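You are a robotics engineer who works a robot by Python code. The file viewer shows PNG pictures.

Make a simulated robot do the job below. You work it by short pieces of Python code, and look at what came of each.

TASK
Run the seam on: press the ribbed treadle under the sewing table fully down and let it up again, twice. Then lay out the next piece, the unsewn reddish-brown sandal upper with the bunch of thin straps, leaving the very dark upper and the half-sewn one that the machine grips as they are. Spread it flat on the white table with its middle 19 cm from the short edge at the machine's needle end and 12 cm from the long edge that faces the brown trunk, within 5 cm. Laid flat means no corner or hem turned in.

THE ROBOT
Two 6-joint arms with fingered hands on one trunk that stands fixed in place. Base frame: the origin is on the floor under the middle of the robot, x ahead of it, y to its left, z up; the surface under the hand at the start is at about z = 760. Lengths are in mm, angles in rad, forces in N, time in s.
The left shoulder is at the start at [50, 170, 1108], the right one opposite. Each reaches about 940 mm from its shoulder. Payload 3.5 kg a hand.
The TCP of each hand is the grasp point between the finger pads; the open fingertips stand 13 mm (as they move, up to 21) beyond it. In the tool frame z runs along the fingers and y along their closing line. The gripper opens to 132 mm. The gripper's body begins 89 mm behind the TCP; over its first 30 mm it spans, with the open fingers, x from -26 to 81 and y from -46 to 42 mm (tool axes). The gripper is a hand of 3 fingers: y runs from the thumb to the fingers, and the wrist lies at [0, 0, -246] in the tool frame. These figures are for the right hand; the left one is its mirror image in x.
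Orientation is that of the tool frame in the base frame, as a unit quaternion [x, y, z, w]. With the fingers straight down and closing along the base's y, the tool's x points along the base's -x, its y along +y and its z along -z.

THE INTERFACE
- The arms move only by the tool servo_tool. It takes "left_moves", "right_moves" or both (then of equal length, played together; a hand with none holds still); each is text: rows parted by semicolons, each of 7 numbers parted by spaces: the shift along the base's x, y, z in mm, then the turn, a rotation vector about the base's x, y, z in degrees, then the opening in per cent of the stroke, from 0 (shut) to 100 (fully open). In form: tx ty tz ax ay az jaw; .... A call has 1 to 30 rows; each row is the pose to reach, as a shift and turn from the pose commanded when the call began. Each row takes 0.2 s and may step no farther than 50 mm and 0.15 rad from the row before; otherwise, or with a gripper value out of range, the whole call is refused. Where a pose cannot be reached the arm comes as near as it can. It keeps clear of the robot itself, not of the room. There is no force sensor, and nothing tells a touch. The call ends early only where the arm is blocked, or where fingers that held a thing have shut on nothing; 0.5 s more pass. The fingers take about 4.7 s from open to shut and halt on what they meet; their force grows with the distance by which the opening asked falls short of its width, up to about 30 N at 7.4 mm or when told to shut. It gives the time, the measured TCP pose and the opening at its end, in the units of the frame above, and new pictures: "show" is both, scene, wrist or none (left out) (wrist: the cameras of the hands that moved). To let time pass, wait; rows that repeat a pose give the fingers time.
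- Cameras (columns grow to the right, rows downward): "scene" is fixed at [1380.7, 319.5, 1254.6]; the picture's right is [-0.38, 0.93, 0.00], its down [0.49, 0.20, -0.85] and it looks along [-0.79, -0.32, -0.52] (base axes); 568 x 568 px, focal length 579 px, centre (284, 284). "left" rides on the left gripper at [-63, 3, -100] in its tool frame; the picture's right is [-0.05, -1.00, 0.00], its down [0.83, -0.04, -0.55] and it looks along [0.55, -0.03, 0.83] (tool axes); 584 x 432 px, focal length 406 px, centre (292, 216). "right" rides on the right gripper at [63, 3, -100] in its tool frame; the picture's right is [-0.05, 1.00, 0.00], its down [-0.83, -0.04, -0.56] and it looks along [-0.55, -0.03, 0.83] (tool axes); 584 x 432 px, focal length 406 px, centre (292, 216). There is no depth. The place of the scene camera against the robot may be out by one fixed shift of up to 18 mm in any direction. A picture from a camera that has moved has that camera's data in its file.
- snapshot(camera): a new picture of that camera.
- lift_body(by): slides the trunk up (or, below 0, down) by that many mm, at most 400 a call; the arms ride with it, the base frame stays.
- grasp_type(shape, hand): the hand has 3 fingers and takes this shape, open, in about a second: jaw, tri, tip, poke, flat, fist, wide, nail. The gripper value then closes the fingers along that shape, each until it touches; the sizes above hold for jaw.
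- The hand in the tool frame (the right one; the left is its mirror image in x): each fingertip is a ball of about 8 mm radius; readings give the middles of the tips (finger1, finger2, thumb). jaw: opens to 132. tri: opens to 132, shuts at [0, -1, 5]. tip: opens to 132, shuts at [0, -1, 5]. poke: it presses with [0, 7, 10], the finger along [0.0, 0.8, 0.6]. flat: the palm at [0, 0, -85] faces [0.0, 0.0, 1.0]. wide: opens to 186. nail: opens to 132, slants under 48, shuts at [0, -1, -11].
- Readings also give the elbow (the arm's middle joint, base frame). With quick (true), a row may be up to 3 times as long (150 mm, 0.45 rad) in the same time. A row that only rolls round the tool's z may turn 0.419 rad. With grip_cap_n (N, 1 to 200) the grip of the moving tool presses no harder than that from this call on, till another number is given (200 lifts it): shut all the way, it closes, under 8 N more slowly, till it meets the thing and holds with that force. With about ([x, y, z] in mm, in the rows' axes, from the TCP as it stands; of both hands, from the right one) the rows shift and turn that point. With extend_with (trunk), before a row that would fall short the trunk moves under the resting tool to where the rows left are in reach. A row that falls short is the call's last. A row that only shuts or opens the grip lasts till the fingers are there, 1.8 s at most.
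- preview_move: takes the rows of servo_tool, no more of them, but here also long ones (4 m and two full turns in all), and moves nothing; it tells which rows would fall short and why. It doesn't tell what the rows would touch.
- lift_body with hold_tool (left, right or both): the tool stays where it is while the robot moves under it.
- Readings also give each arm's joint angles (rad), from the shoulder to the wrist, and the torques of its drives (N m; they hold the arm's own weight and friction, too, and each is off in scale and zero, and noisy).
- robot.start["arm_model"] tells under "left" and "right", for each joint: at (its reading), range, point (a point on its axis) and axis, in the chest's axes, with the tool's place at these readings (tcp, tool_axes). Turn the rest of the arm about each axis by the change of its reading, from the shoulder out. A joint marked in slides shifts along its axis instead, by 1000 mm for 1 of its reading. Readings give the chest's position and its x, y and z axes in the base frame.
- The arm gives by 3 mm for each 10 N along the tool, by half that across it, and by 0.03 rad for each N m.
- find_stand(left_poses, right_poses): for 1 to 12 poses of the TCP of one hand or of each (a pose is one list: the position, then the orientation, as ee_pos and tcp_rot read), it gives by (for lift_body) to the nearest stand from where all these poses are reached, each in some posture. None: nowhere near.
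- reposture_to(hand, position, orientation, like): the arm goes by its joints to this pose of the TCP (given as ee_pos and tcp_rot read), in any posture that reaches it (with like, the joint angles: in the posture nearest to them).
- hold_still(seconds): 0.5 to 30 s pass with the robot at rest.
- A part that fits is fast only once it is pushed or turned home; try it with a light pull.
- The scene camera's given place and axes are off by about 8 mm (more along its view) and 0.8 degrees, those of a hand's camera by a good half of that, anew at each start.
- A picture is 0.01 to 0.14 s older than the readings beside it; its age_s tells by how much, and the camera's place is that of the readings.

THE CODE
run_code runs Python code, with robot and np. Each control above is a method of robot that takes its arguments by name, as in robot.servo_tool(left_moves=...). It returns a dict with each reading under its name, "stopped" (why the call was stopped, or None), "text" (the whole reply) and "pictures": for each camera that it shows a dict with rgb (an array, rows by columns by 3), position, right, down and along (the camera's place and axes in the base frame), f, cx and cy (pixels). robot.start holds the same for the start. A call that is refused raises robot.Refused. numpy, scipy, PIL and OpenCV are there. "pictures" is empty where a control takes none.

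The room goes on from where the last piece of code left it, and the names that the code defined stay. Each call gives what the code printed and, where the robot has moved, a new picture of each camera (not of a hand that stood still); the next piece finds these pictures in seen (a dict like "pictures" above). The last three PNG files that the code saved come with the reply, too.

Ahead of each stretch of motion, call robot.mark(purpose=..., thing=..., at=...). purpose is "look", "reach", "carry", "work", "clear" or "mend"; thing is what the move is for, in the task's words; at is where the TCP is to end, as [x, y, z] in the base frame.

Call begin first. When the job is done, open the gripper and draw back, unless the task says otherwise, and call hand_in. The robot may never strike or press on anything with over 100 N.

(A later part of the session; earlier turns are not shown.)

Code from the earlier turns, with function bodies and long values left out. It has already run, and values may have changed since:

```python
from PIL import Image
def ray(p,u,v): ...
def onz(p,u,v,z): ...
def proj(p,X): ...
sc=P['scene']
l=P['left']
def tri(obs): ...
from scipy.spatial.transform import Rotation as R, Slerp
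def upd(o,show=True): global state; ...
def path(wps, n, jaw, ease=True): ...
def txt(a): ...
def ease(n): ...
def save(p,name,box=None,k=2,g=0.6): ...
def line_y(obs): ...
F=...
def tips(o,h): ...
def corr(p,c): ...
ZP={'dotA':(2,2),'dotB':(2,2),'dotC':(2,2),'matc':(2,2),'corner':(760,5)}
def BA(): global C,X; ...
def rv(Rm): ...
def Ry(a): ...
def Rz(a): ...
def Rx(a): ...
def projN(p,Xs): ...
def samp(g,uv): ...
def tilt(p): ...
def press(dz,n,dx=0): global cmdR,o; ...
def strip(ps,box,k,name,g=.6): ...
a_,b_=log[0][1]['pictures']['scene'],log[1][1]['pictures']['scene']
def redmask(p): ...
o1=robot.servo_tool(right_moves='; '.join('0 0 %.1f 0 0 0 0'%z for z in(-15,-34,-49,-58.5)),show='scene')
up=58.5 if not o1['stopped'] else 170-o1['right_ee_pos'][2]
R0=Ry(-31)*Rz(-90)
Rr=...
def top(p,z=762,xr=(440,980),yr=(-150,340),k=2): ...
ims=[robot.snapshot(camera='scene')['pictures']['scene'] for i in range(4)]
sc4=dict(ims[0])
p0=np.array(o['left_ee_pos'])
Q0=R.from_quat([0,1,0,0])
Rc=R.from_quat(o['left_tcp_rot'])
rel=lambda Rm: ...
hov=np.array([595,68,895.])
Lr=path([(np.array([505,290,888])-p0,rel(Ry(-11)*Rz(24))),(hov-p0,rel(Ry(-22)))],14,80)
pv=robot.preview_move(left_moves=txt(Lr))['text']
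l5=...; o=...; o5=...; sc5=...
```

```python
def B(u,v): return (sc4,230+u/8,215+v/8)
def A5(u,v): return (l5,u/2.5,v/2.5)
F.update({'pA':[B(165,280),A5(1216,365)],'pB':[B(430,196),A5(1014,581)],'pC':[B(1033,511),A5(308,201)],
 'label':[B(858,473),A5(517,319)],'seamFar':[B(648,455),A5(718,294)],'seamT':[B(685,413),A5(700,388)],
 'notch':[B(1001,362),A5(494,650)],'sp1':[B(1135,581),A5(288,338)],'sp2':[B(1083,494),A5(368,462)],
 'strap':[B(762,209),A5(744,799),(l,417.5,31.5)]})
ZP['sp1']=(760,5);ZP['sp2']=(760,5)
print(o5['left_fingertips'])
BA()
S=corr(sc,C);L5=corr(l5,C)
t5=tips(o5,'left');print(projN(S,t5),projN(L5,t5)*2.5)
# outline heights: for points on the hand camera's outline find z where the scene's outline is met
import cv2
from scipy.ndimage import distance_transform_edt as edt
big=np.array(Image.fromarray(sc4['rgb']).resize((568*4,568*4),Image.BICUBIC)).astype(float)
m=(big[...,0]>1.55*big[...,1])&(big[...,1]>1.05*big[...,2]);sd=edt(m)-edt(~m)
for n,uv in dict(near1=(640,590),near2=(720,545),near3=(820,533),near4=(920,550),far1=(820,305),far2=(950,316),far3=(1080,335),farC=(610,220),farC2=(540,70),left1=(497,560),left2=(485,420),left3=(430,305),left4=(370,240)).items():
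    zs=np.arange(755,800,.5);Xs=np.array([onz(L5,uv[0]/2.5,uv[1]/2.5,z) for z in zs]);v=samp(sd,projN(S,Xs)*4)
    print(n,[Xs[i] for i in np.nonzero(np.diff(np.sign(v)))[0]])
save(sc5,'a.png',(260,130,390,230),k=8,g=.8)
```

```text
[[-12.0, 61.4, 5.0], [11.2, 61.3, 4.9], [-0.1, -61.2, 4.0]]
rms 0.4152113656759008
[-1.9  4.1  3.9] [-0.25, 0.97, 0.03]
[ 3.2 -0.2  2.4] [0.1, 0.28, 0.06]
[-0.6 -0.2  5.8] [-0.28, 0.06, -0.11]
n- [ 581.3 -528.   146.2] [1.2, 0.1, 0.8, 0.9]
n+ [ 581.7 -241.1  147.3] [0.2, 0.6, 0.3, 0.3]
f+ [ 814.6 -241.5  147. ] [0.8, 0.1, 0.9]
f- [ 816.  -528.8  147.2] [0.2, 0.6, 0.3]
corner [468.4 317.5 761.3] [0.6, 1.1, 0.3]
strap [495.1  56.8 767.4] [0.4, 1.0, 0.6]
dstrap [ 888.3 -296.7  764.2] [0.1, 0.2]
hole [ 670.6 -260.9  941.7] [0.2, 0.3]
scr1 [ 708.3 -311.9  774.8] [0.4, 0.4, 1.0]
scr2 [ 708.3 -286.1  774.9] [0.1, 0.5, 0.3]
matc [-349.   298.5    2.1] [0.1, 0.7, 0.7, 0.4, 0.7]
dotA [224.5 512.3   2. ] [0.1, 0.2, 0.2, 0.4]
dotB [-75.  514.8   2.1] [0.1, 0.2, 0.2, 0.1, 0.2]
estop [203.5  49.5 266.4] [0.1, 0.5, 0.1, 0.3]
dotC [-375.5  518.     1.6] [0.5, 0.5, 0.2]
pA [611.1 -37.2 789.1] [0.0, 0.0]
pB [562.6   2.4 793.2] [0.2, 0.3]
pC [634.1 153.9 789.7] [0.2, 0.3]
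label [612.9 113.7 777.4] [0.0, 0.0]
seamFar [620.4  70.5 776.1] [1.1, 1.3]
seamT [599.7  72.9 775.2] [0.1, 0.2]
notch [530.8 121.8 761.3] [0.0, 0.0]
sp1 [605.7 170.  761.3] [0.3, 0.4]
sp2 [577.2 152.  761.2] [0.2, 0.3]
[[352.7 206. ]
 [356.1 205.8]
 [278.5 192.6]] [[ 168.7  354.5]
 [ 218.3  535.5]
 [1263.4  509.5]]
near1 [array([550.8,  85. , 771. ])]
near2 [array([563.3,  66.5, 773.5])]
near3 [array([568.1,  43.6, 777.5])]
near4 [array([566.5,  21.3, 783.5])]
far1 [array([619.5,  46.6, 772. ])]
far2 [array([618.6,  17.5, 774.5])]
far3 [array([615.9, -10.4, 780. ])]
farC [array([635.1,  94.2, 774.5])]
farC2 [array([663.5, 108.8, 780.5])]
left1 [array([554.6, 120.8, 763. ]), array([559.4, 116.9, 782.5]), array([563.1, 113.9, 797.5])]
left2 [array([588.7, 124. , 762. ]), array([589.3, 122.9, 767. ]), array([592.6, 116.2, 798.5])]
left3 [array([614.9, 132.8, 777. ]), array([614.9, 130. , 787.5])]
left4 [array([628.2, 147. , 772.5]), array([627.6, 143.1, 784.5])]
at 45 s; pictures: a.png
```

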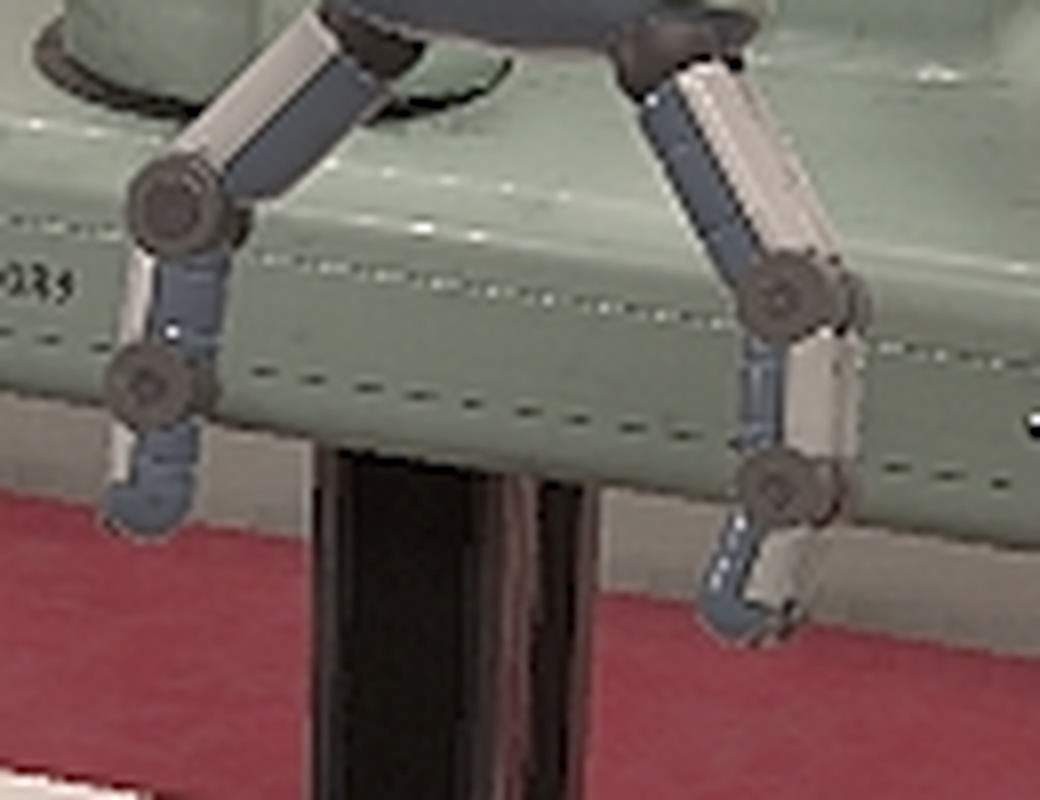

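```python
pl=np.array([(290,288),(330,308),(380,332),(430,352),(520,378),(610,403),(685,413)])/8+[230,215]
for uv in [(760,392),(820,394),(880,395),(960,405),(1060,425),(1110,440)]:
    zs=np.arange(755,800,.5);Xs=np.array([onz(L5,uv[0]/2.5,uv[1]/2.5,z) for z in zs]);q=projN(S,Xs)
    e=q[:,1]-np.interp(q[:,0],pl[:,0],pl[:,1]);print(uv,Xs[np.argmin(abs(e))])
def avg(cam,n=8):
    ims=[robot.snapshot(camera=cam)['pictures'][cam] for i in range(n)]
    p=dict(ims[0]);p['rgb']=np.mean([x['rgb'] for x in ims],0).round().astype(np.uint8);p['cam']=cam[0];return p
sa=avg('scene');la=avg('left')
save(sa,'a.png',(240,228,370,318),k=11,g=.55);save(la,'b.png',(100,0,500,350),k=3.2,g=1.0);save(sa,'c.png',(0,255,190,345),k=8,g=.55)
```

```text
(760, 392) [599.5  59.2 774. ]
(820, 394) [599.8  45.6 775. ]
(880, 395) [600.4  32.1 776.5]
(960, 405) [599.1  14.1 778. ]
(1060, 425) [596.1  -7.9 781.5]
(1110, 440) [593.3 -19.3 782. ]
at 45 s; pictures: a.png, b.png, c.png
```

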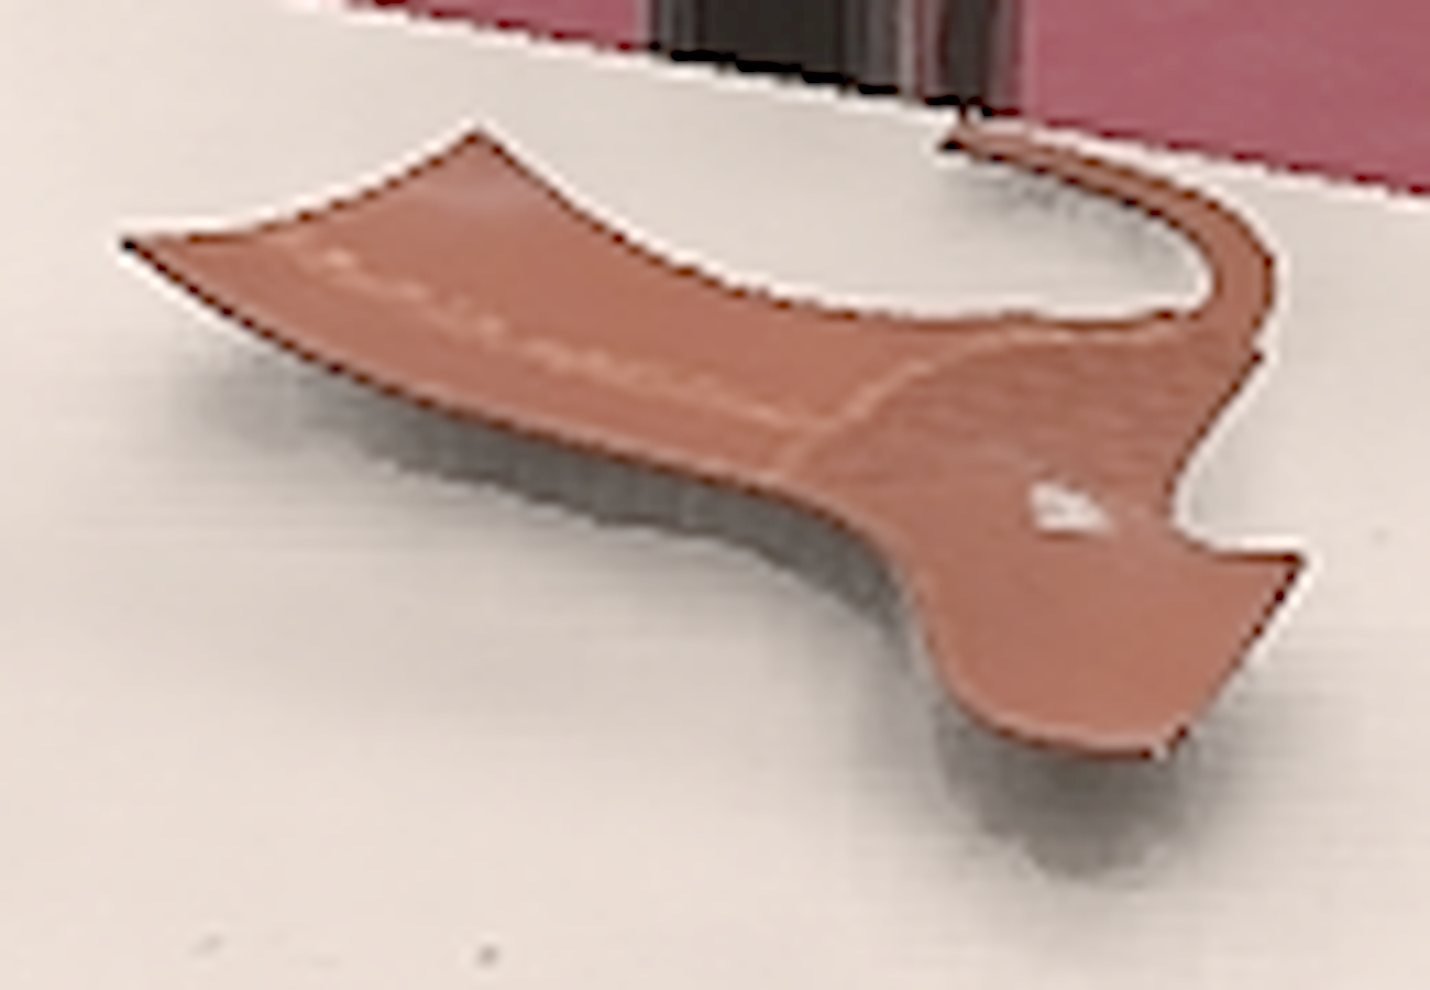

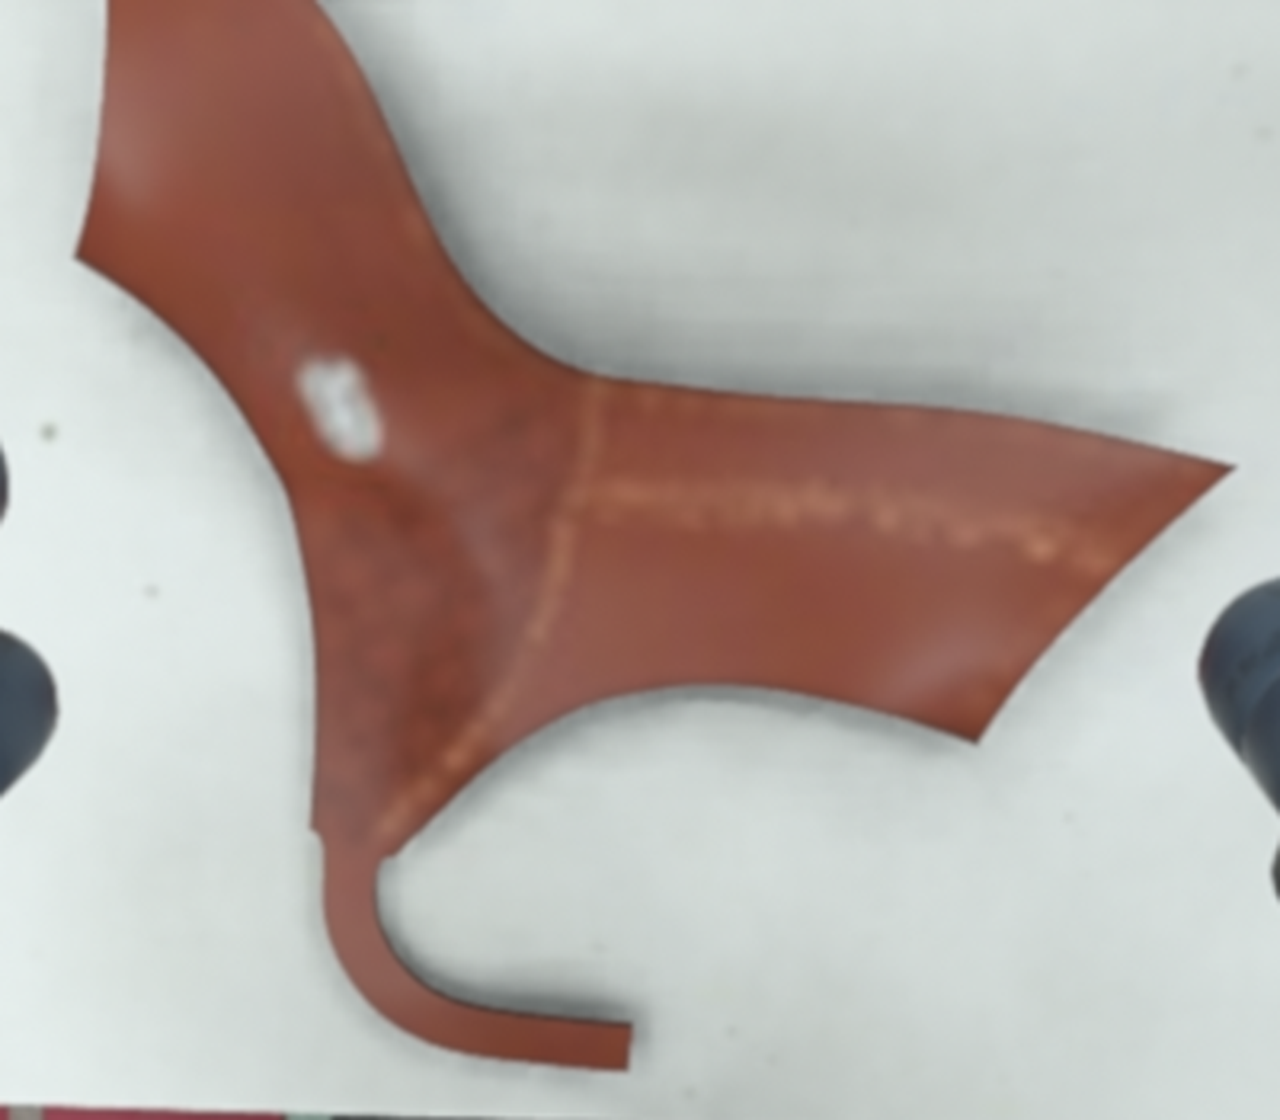

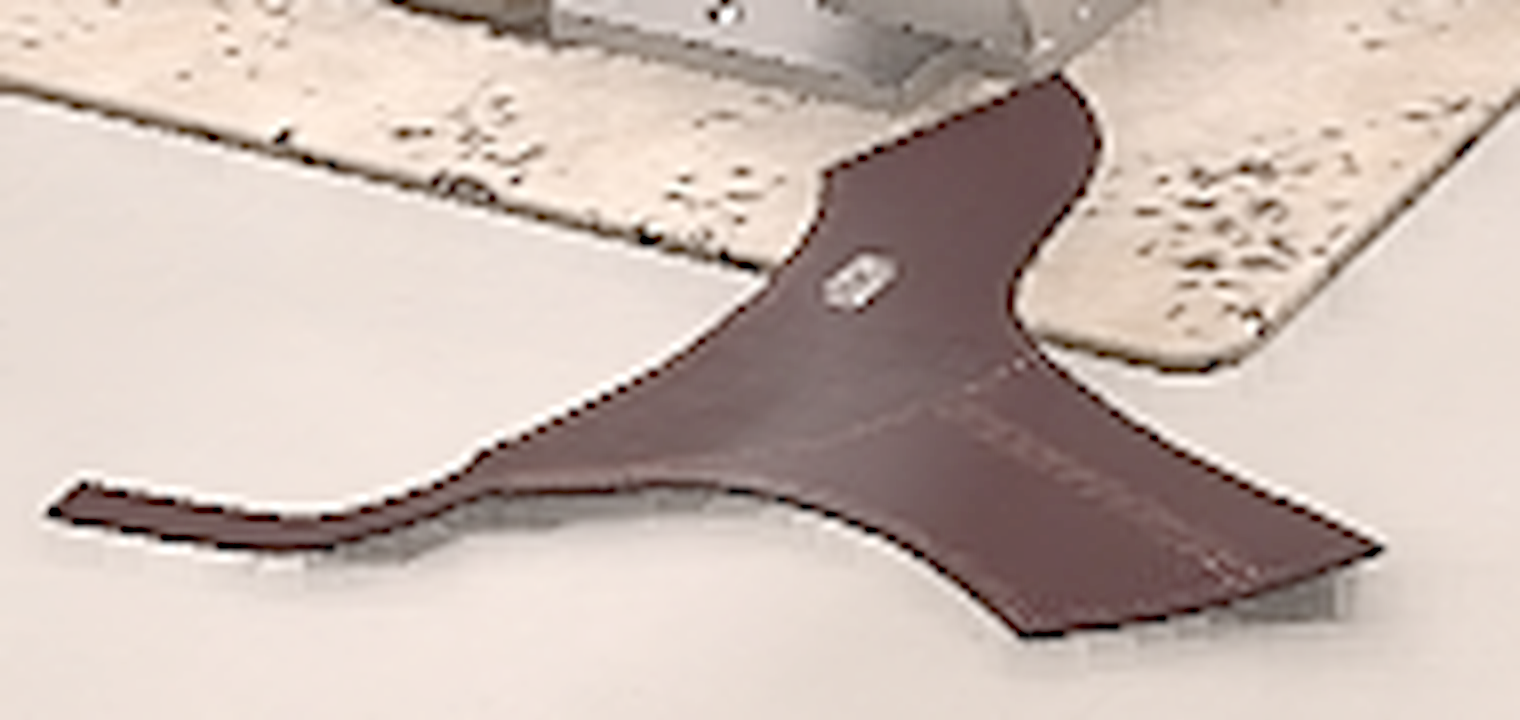

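```python
g=la['rgb'].astype(float);m=(g[...,0]>1.35*g[...,1])&(g[...,1]>g[...,2]);m[340:]=0
yy,xx=np.nonzero(m);pts=np.array([onz(L5,u+.5,v+.5,776) for u,v in zip(xx[::7],yy[::7])]);print('centroid of seen part',pts.mean(0),pts.min(0),pts.max(0),onz(S,345.5,296.5,788))
p0=np.array(o['left_ee_pos']);Rc=Ry(-22)
Rg=Rx(7)*Rz(-91)
rel=lambda Rm: rv(Rm*Rc.inv())
gp=np.array([594,40,777.5])
Lr=path([(np.array([594,42,822])-hov,rel(Ry(-2)*Rx(6)*Rz(-86))),(gp-hov,rel(Rg))],19,56)
print((Rg*Q0).as_matrix().round(2).tolist());print(Lr[-7:])
pv=robot.preview_move(left_moves=txt(Lr))['text'];print(pv)
print(max((R.from_rotvec(np.radians(a[3:6]))*R.from_rotvec(np.radians(b[3:6])).inv()).magnitude() for a,b in zip(Lr[1:],Lr[:-1])))
if 'every row' in pv:
    robot.mark(purpose='reach',thing='unsewn reddish-brown sandal upper',at=gp.tolist())
    o=upd(robot.servo_tool(left_moves=txt(Lr),show='both'));print(tips(o,'left'))
    save(o['pictures']['scene'],'a.png',(230,195,390,325),k=8,g=.8);save(o['pictures']['left'],'b.png',k=2,g=.9)
```

```text
centroid of seen part [601.2  76.3 776. ] [490.5 -41.  776. ] [677.3 157.7 776. ] [686.8 148.  788. ]
[[0.02, 1.0, -0.0], [0.99, -0.02, 0.12], [0.12, -0.0, -0.99]]
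[[  -1.   -21.5  -46.1   21.5   16.4  -70.6   56. ]
 [  -1.   -23.1  -54.7   22.1   17.8  -75.3   56. ]
 [  -1.   -24.5  -63.1   22.5   19.1  -79.3   56. ]
 [  -1.   -25.7  -71.1   22.7   20.3  -82.8   56. ]
 [  -1.   -26.7  -83.8   22.8   21.3  -85.5   56. ]
 [  -1.   -27.5 -103.2   22.9   22.1  -87.5   56. ]
 [  -1.   -28.  -117.5   22.9   22.7  -88.9   56. ]]
every row is in reach
left fingertips at the last pose, as now bent (base frame): [[654.0, 28.0, 772.0], [655.0, 51.0, 775.0], [532.0, 41.0, 775.0]]
0.12307006118471803
stopped None clock 49.6
left [594.6, 39.3, 778.0] [0.71, 0.701, 0.043, -0.046] 73.6 q [-0.288, 1.733, 0.0, 0.155, -0.122, -1.772, 0.255] tau [-1.58, 12.63, 0.75, 3.76, -0.14, 0.17, -0.06]
right [340.2, -479.2, 769.8] [0.706, 0.708, 0.001, 0.0] 0.0 q [0.817, 1.772, 0.0, 0.012, 0.002, -1.772, -0.819] tau [-0.02, 9.5, -0.91, 3.48, -0.04, -0.14, 0.03]
[0.3, -0.9, 929.9] [-413.0, 297.0]
[[639.5  27.4 771.1]
 [639.8  51.1 774.8]
 [550.2  40.5 774.1]]
at 50 s; pictures: scene, left, a.png, b.png
```

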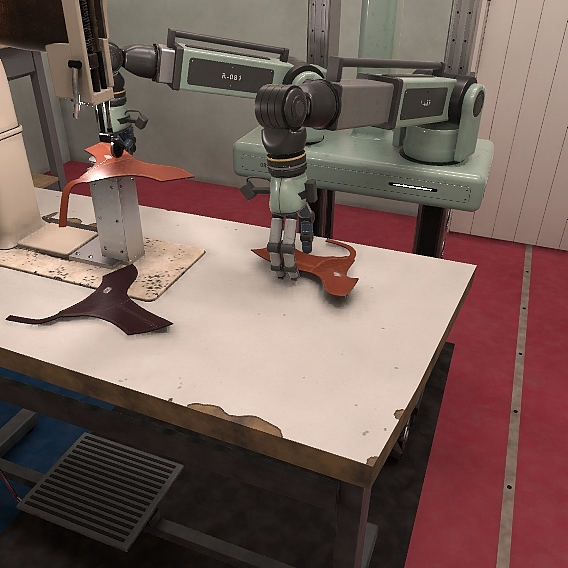

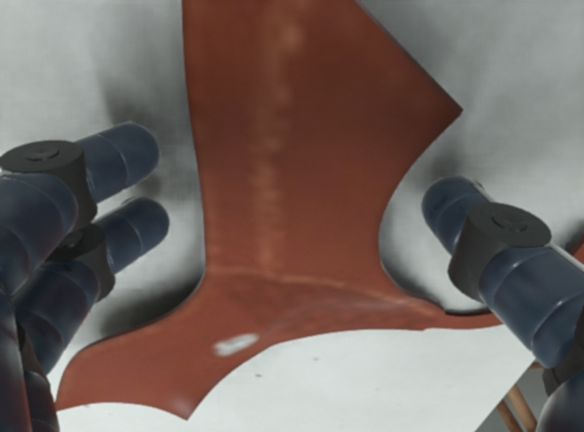

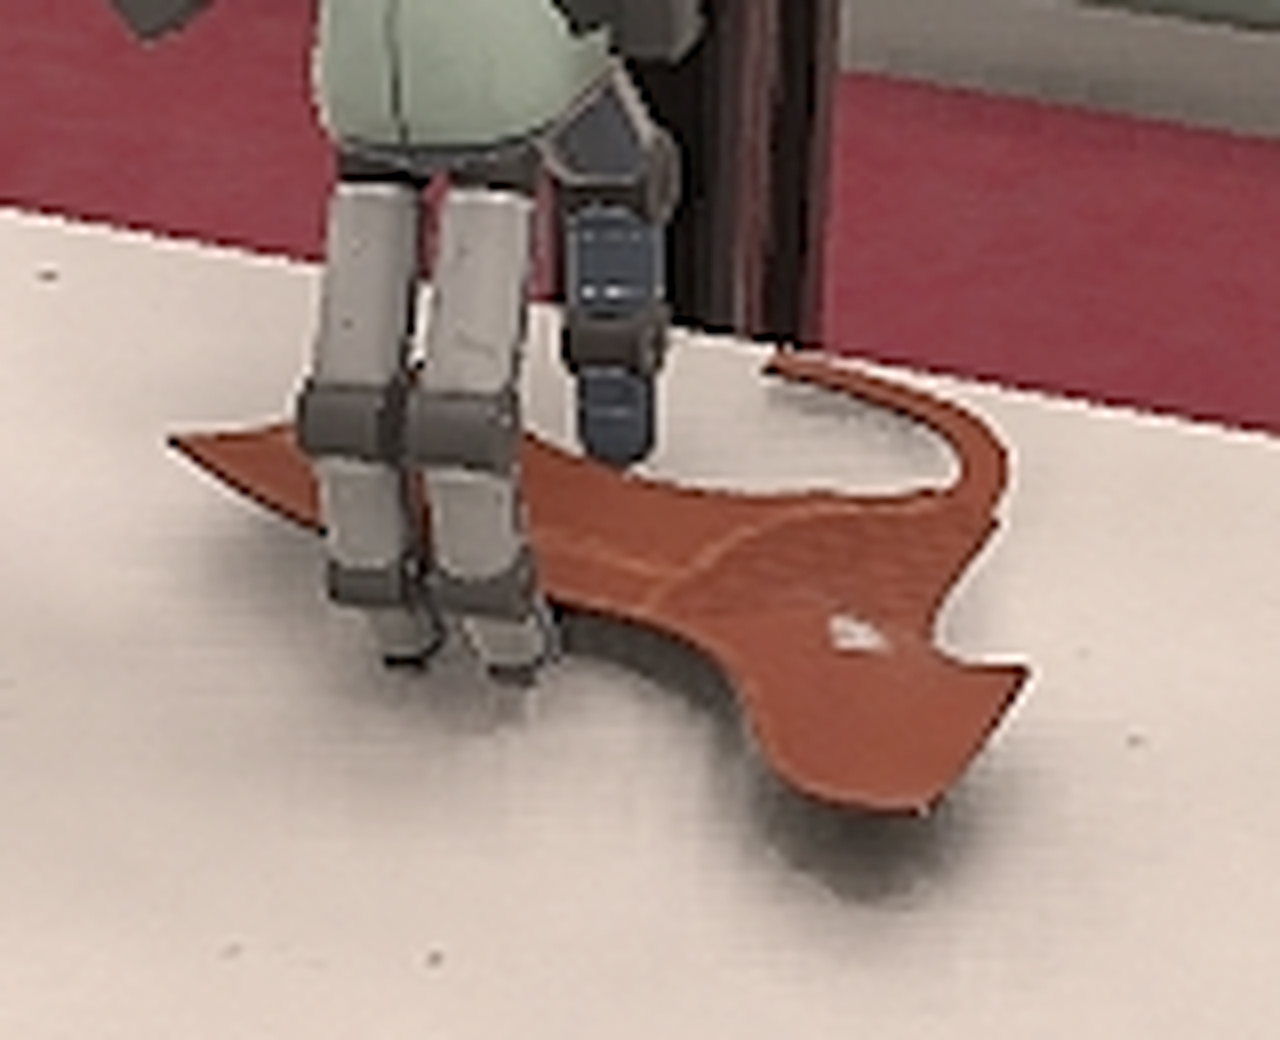

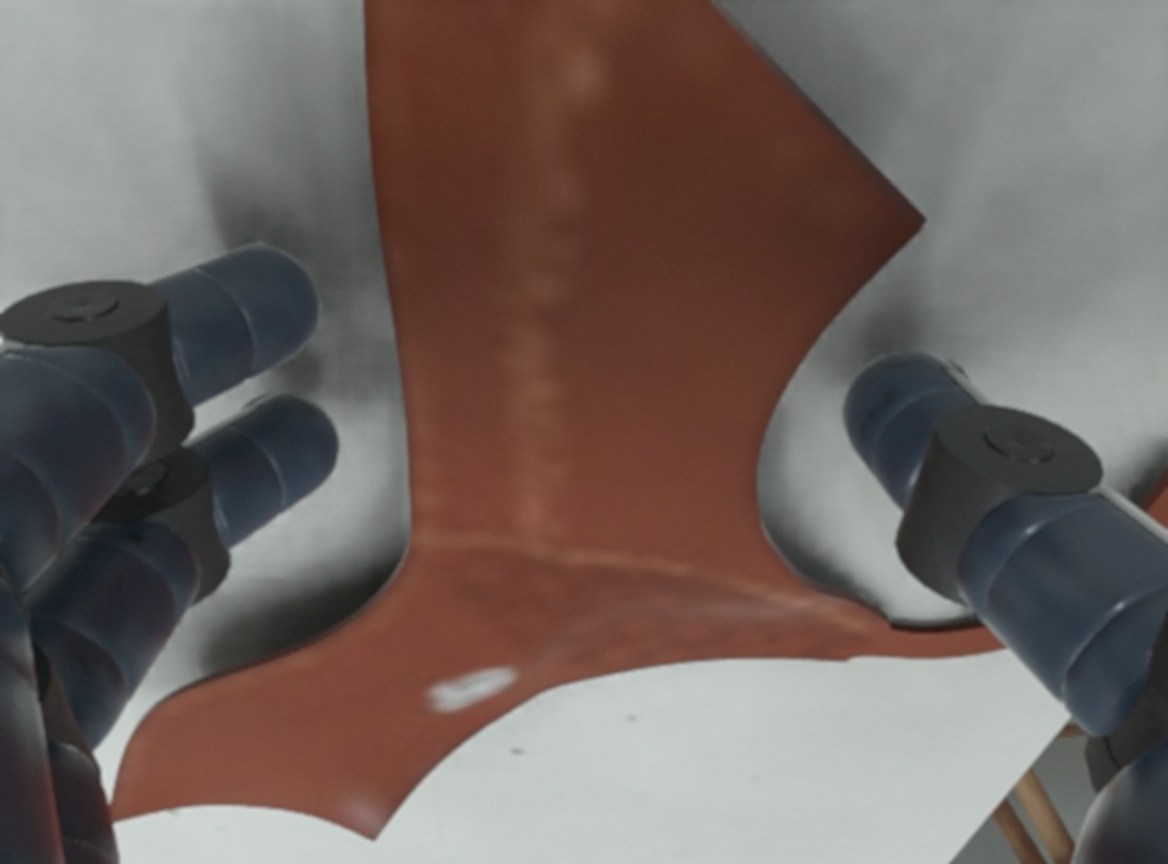

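```python
l6=o['pictures']['left'];l6['cam']='l'
o=upd(robot.servo_tool(left_moves='0 0 0 0 0 0 29',grip_cap_n=10,show='both'));print(tips(o,'left'))
save(o['pictures']['scene'],'a.png',(230,195,390,325),k=8,g=.8);save(o['pictures']['left'],'b.png',k=2,g=.9)
```

```text
stopped None clock 51.5
left [594.6, 39.3, 777.9] [0.709, 0.702, 0.043, -0.046] 31.6 q [-0.288, 1.733, 0.0, 0.155, -0.122, -1.77, 0.255] tau [-1.27, 12.54, 1.01, 4.21, -0.13, 0.02, -0.02]
right [340.2, -479.2, 769.7] [0.706, 0.708, 0.001, 0.0] 0.0 q [0.817, 1.772, 0.0, 0.012, 0.002, -1.772, -0.819] tau [-0.23, 9.7, -0.57, 3.43, 0.01, -0.2, 0.05]
[0.3, -0.9, 929.9] [-413.0, 297.0]
[[616.3  27.5 772. ]
 [616.8  51.7 775.7]
 [573.1  40.2 775.7]]
at 52 s; pictures: scene, left, a.png, b.png
```

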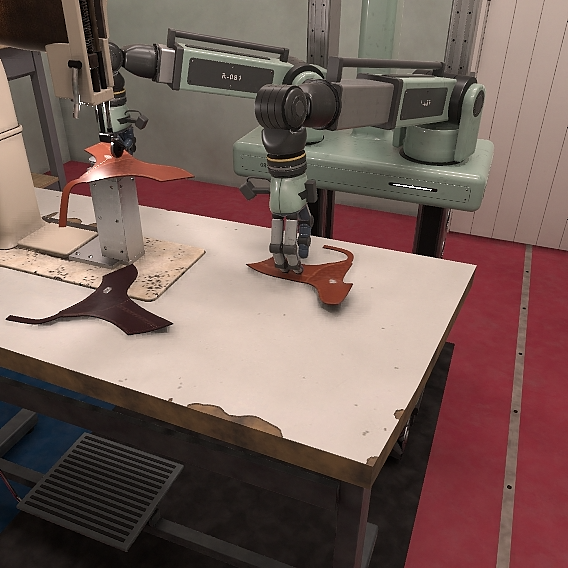

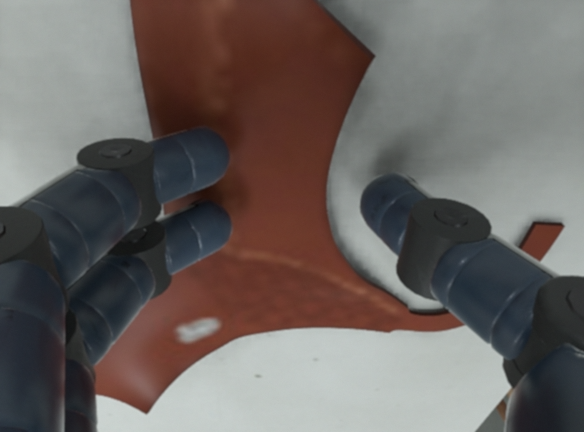

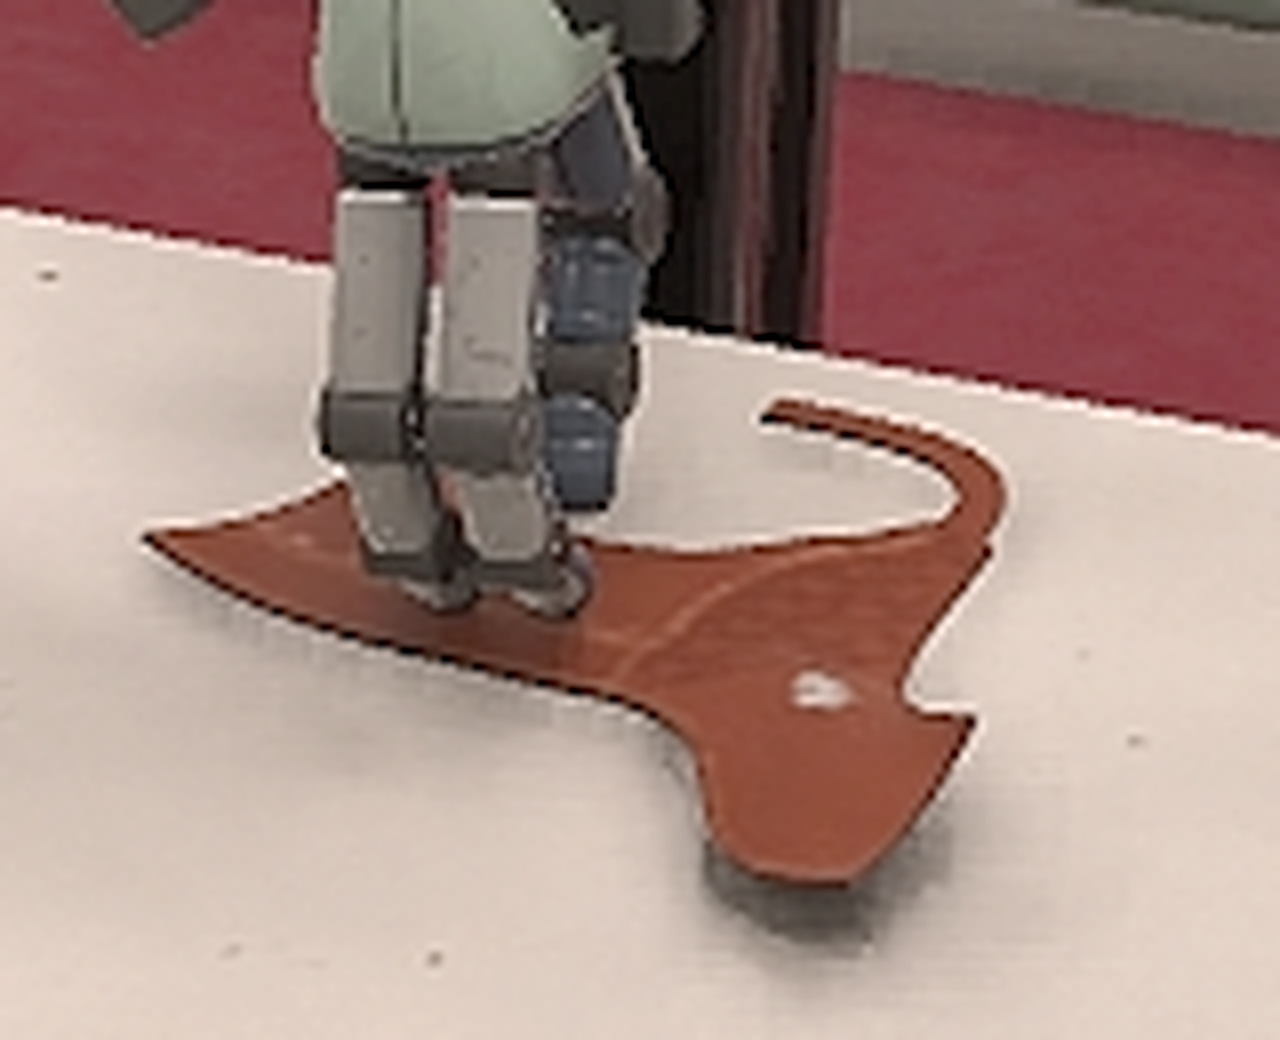

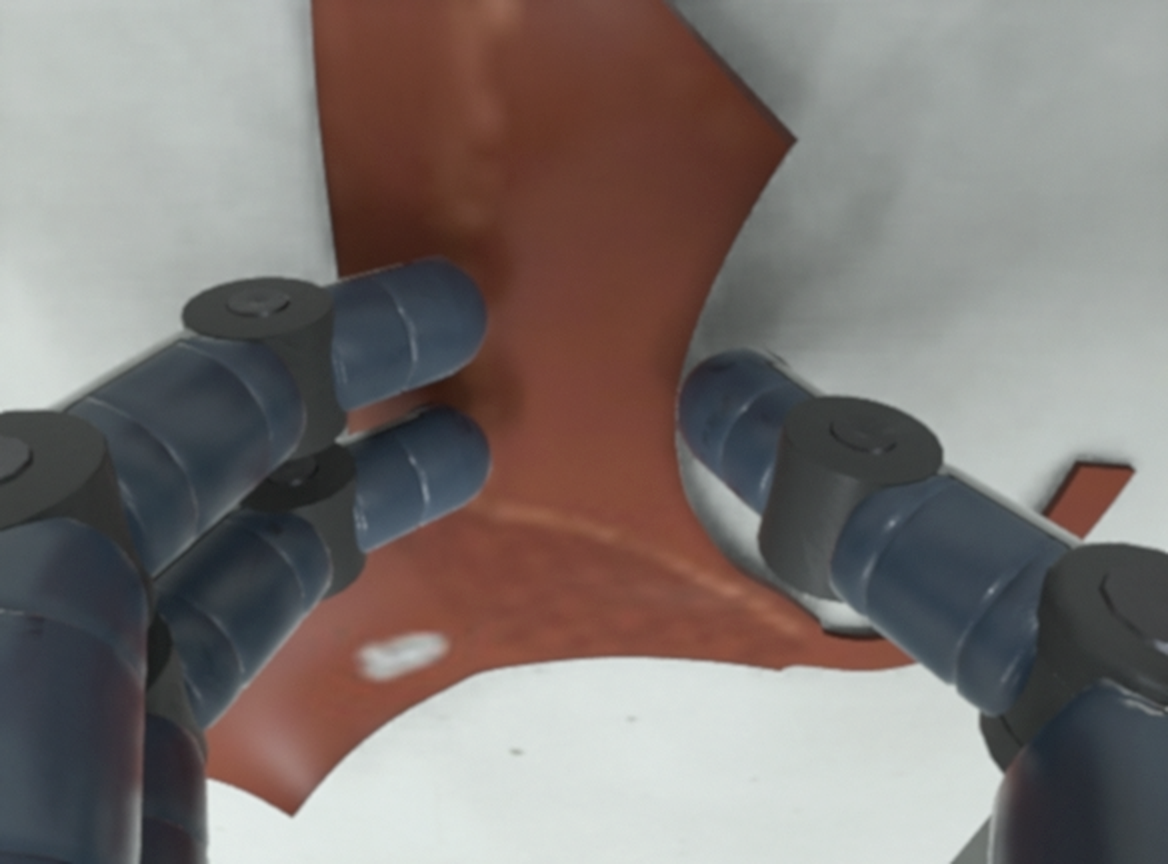

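```python
sb=avg('scene',6);l7=avg('left',4);L7=corr(l7,C);L6=corr(l6,C)
o7=robot.snapshot(camera='left');print(o7['left_width'] if 'left_width' in o7 else o7.keys())
if 'left_fingertips' in o7: print(tips(o7,'left'))
def B2(u,v): return (S,230+u/8,195+v/8)
print('label',tri([B2(822,690),(L7,403/2,655/2)]))
print('pC',tri([B2(978,717),(L7,293/2,817/2)]))
print('strap',tri([B2(760,418),(L7,1076/2,462/2)]))
print('notch',tri([B2(992,548),(L7,782/2,670/2)]))
print('sp1',tri([B2(1135,741),(L7,517/2,751/2),(L5,288/2.5,338/2.5)]),'sp2',tri([B2(1083,654),(L7,631/2,718/2),(L5,368/2.5,462/2.5)]))
big=np.array(Image.fromarray(sb['rgb']).resize((568*4,568*4),Image.BICUBIC)).astype(float)
m=(big[...,0]>1.55*big[...,1])&(big[...,1]>1.05*big[...,2]);sd=edt(m)-edt(~m)
for n,uv in dict(far0=(131,10),far1=(138,60),far2=(147,120),near2=(331,240),near3=(345,265),near4=(375,290)).items():
    zs=np.arange(755,790,.5);Xs=np.array([onz(L7,uv[0],uv[1],z) for z in zs]);v=samp(sd,projN(S,Xs)*4)
    print(n,[Xs[i] for i in np.nonzero(np.diff(np.sign(v)))[0]])
print(onz(L7,327,200,766))
save(sb,'a.png',(230,195,390,325),k=8,g=.8);save(l7,'b.png',k=2,g=.8)
```

```text
dict_keys(['stopped', 'text', 'taken', 'pictures'])
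label (array([628.2, 111.7, 772.8]), [0.5, 0.5])
pC (array([652.7, 148.9, 789.4]), [0.5, 0.5])
strap (array([509.5,  61.1, 764. ]), [0.5, 0.5])
notch (array([547.7, 124.6, 765.2]), [0.8, 0.8])
sp1 (array([606.2, 170. , 762.1]), [0.6, 0.6, 0.6]) sp2 (array([577.9, 152.1, 762.2]), [0.6, 0.6, 0.7])
far0 [array([634. ,  -2.9, 763.5]), array([627.4,  -7.9, 782. ])]
far1 [array([634.8,   8.7, 763.5]), array([626.6,   0.1, 786. ])]
far2 [array([635.9,  25.7, 763. ]), array([635.8,  25.5, 763.5]), array([635.6,  25.2, 764. ]), array([631.4,  19.2, 775. ])]
near2 [array([579.9,  67.8, 765.5])]
near3 [array([573.6,  79.3, 766.5])]
near4 [array([559.7,  94.4, 765.5])]
[583.1  49.7 766. ]
at 52 s; pictures: a.png, b.png
```

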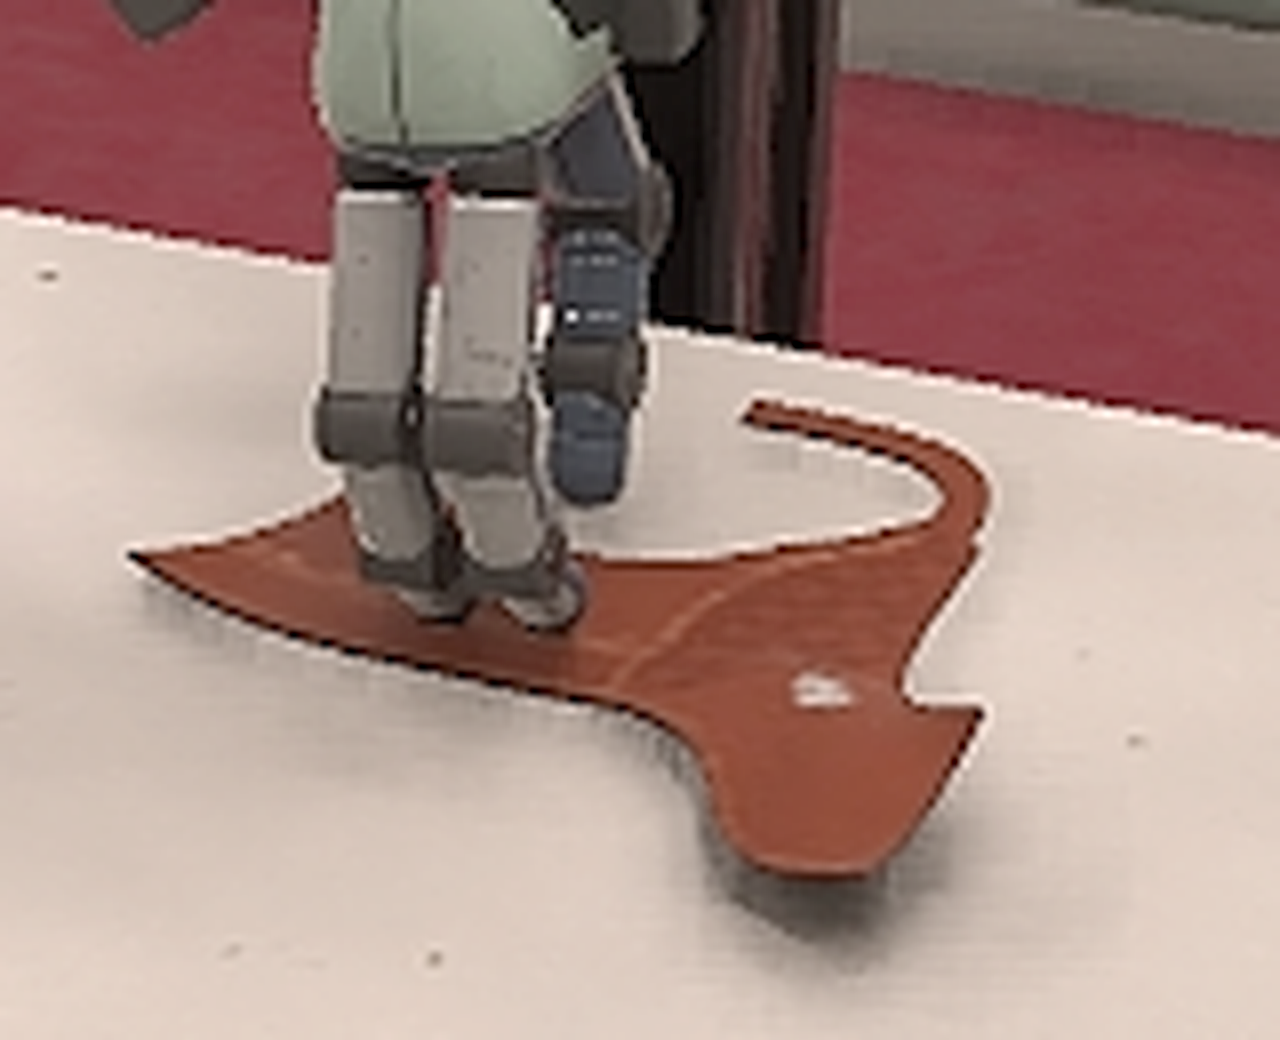

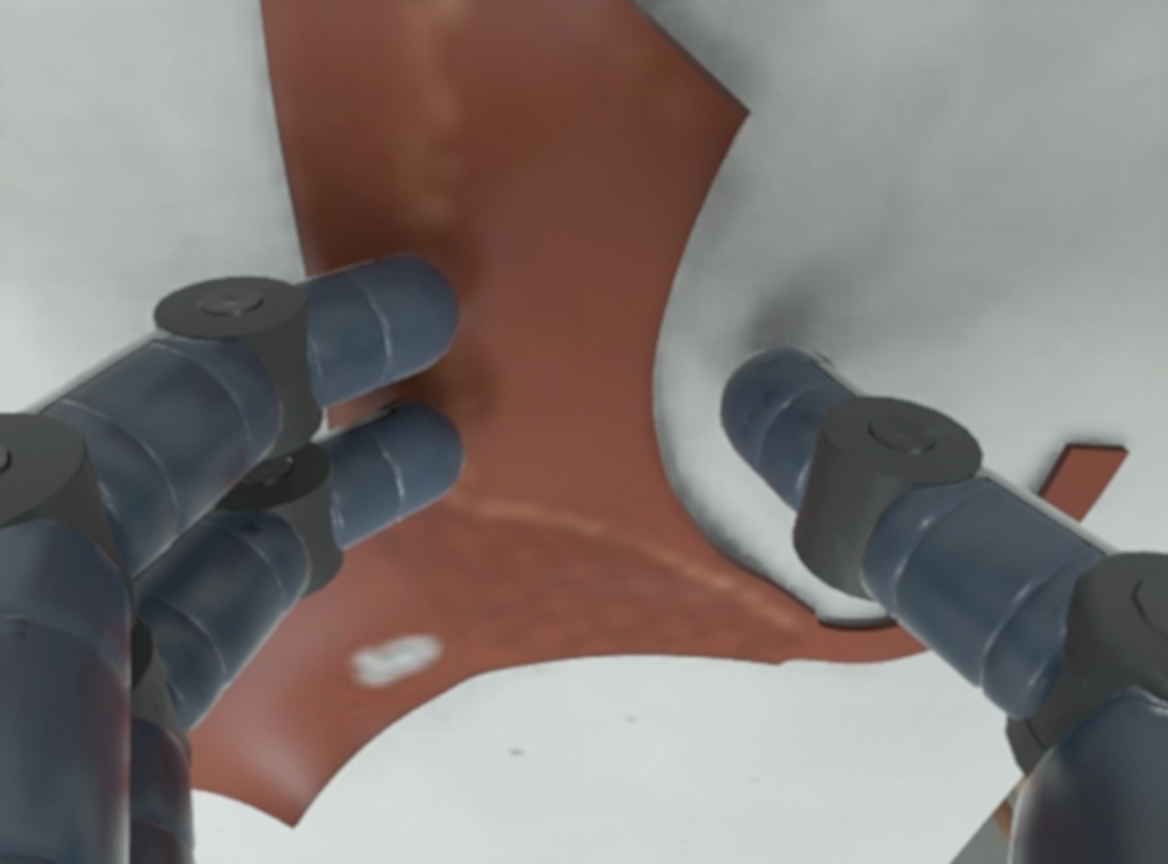

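```python
cp=np.array([594.6,39.3,778.0]);cR=Rg   # commanded pose now
Mt=np.array([0,27,5.]);M0=cp+(cR*Q0).apply(Mt);print(M0)
zc=768.3
def rows(poses,jaw):
    return np.array([np.r_[p-cp,rv(Rm*cR.inv()),j] for (p,Rm),j in zip(poses,np.broadcast_to(jaw,len(poses)))])
poses=[]
for a in (.5,1):
    Rm=Rx(7*(1-a))*Rz(-91);M=np.r_[M0[:2],M0[2]+(zc-M0[2])*a];poses.append((M-(Rm*Q0).apply(Mt),Rm))
for a in ease(18):
    Rm=Rz(-91-89*a);M=np.r_[M0[:2]+(np.array([731,69])-M0[:2])*a,zc];poses.append((M-(Rm*Q0).apply(Mt),Rm))
Lr=rows(poses,29)
pv=robot.preview_move(left_moves=txt(Lr))['text'];print(pv)
if 'every row' in pv:
    robot.mark(purpose='carry',thing='unsewn reddish-brown sandal upper',at=poses[-1][0].round().tolist())
    o=upd(robot.servo_tool(left_moves=txt(Lr),show='both'));print(tips(o,'left'));cp,cR=poses[-1];print(cp)
    p=o['pictures']['scene'];p['cam']='s'
    save(p,'a.png',(180,230,400,380),k=6,g=.8);Image.fromarray(top(p,765)).save('b.png')
```

```text
[621.6  39.4 773. ]
every row is in reach
left fingertips at the last pose, as now bent (base frame): [[718.0, 69.0, 769.0], [742.0, 70.0, 769.0], [730.0, 124.0, 770.0]]
stopped None clock 56.4
left [729.8, 95.7, 775.4] [1.0, 0.002, 0.0, 0.001] 38.5 q [-0.108, 1.705, 0.0, 0.271, 0.002, -1.705, -1.459] tau [-1.15, 13.0, 0.8, 3.93, -0.27, 0.23, -0.06]
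right [339.9, -479.1, 769.1] [0.706, 0.708, 0.001, 0.0] 0.0 q [0.817, 1.772, 0.0, 0.012, 0.002, -1.772, -0.819] tau [0.09, 9.21, -0.58, 3.45, 0.01, -0.18, 0.0]
[0.1, -0.9, 929.9] [-413.0, 297.0]
[[718.1  68.4 770.4]
 [742.1  68.9 770.3]
 [729.8 123.7 771.7]]
[731.   96.  773.3]
at 56 s; pictures: scene, left, a.png, b.png
```

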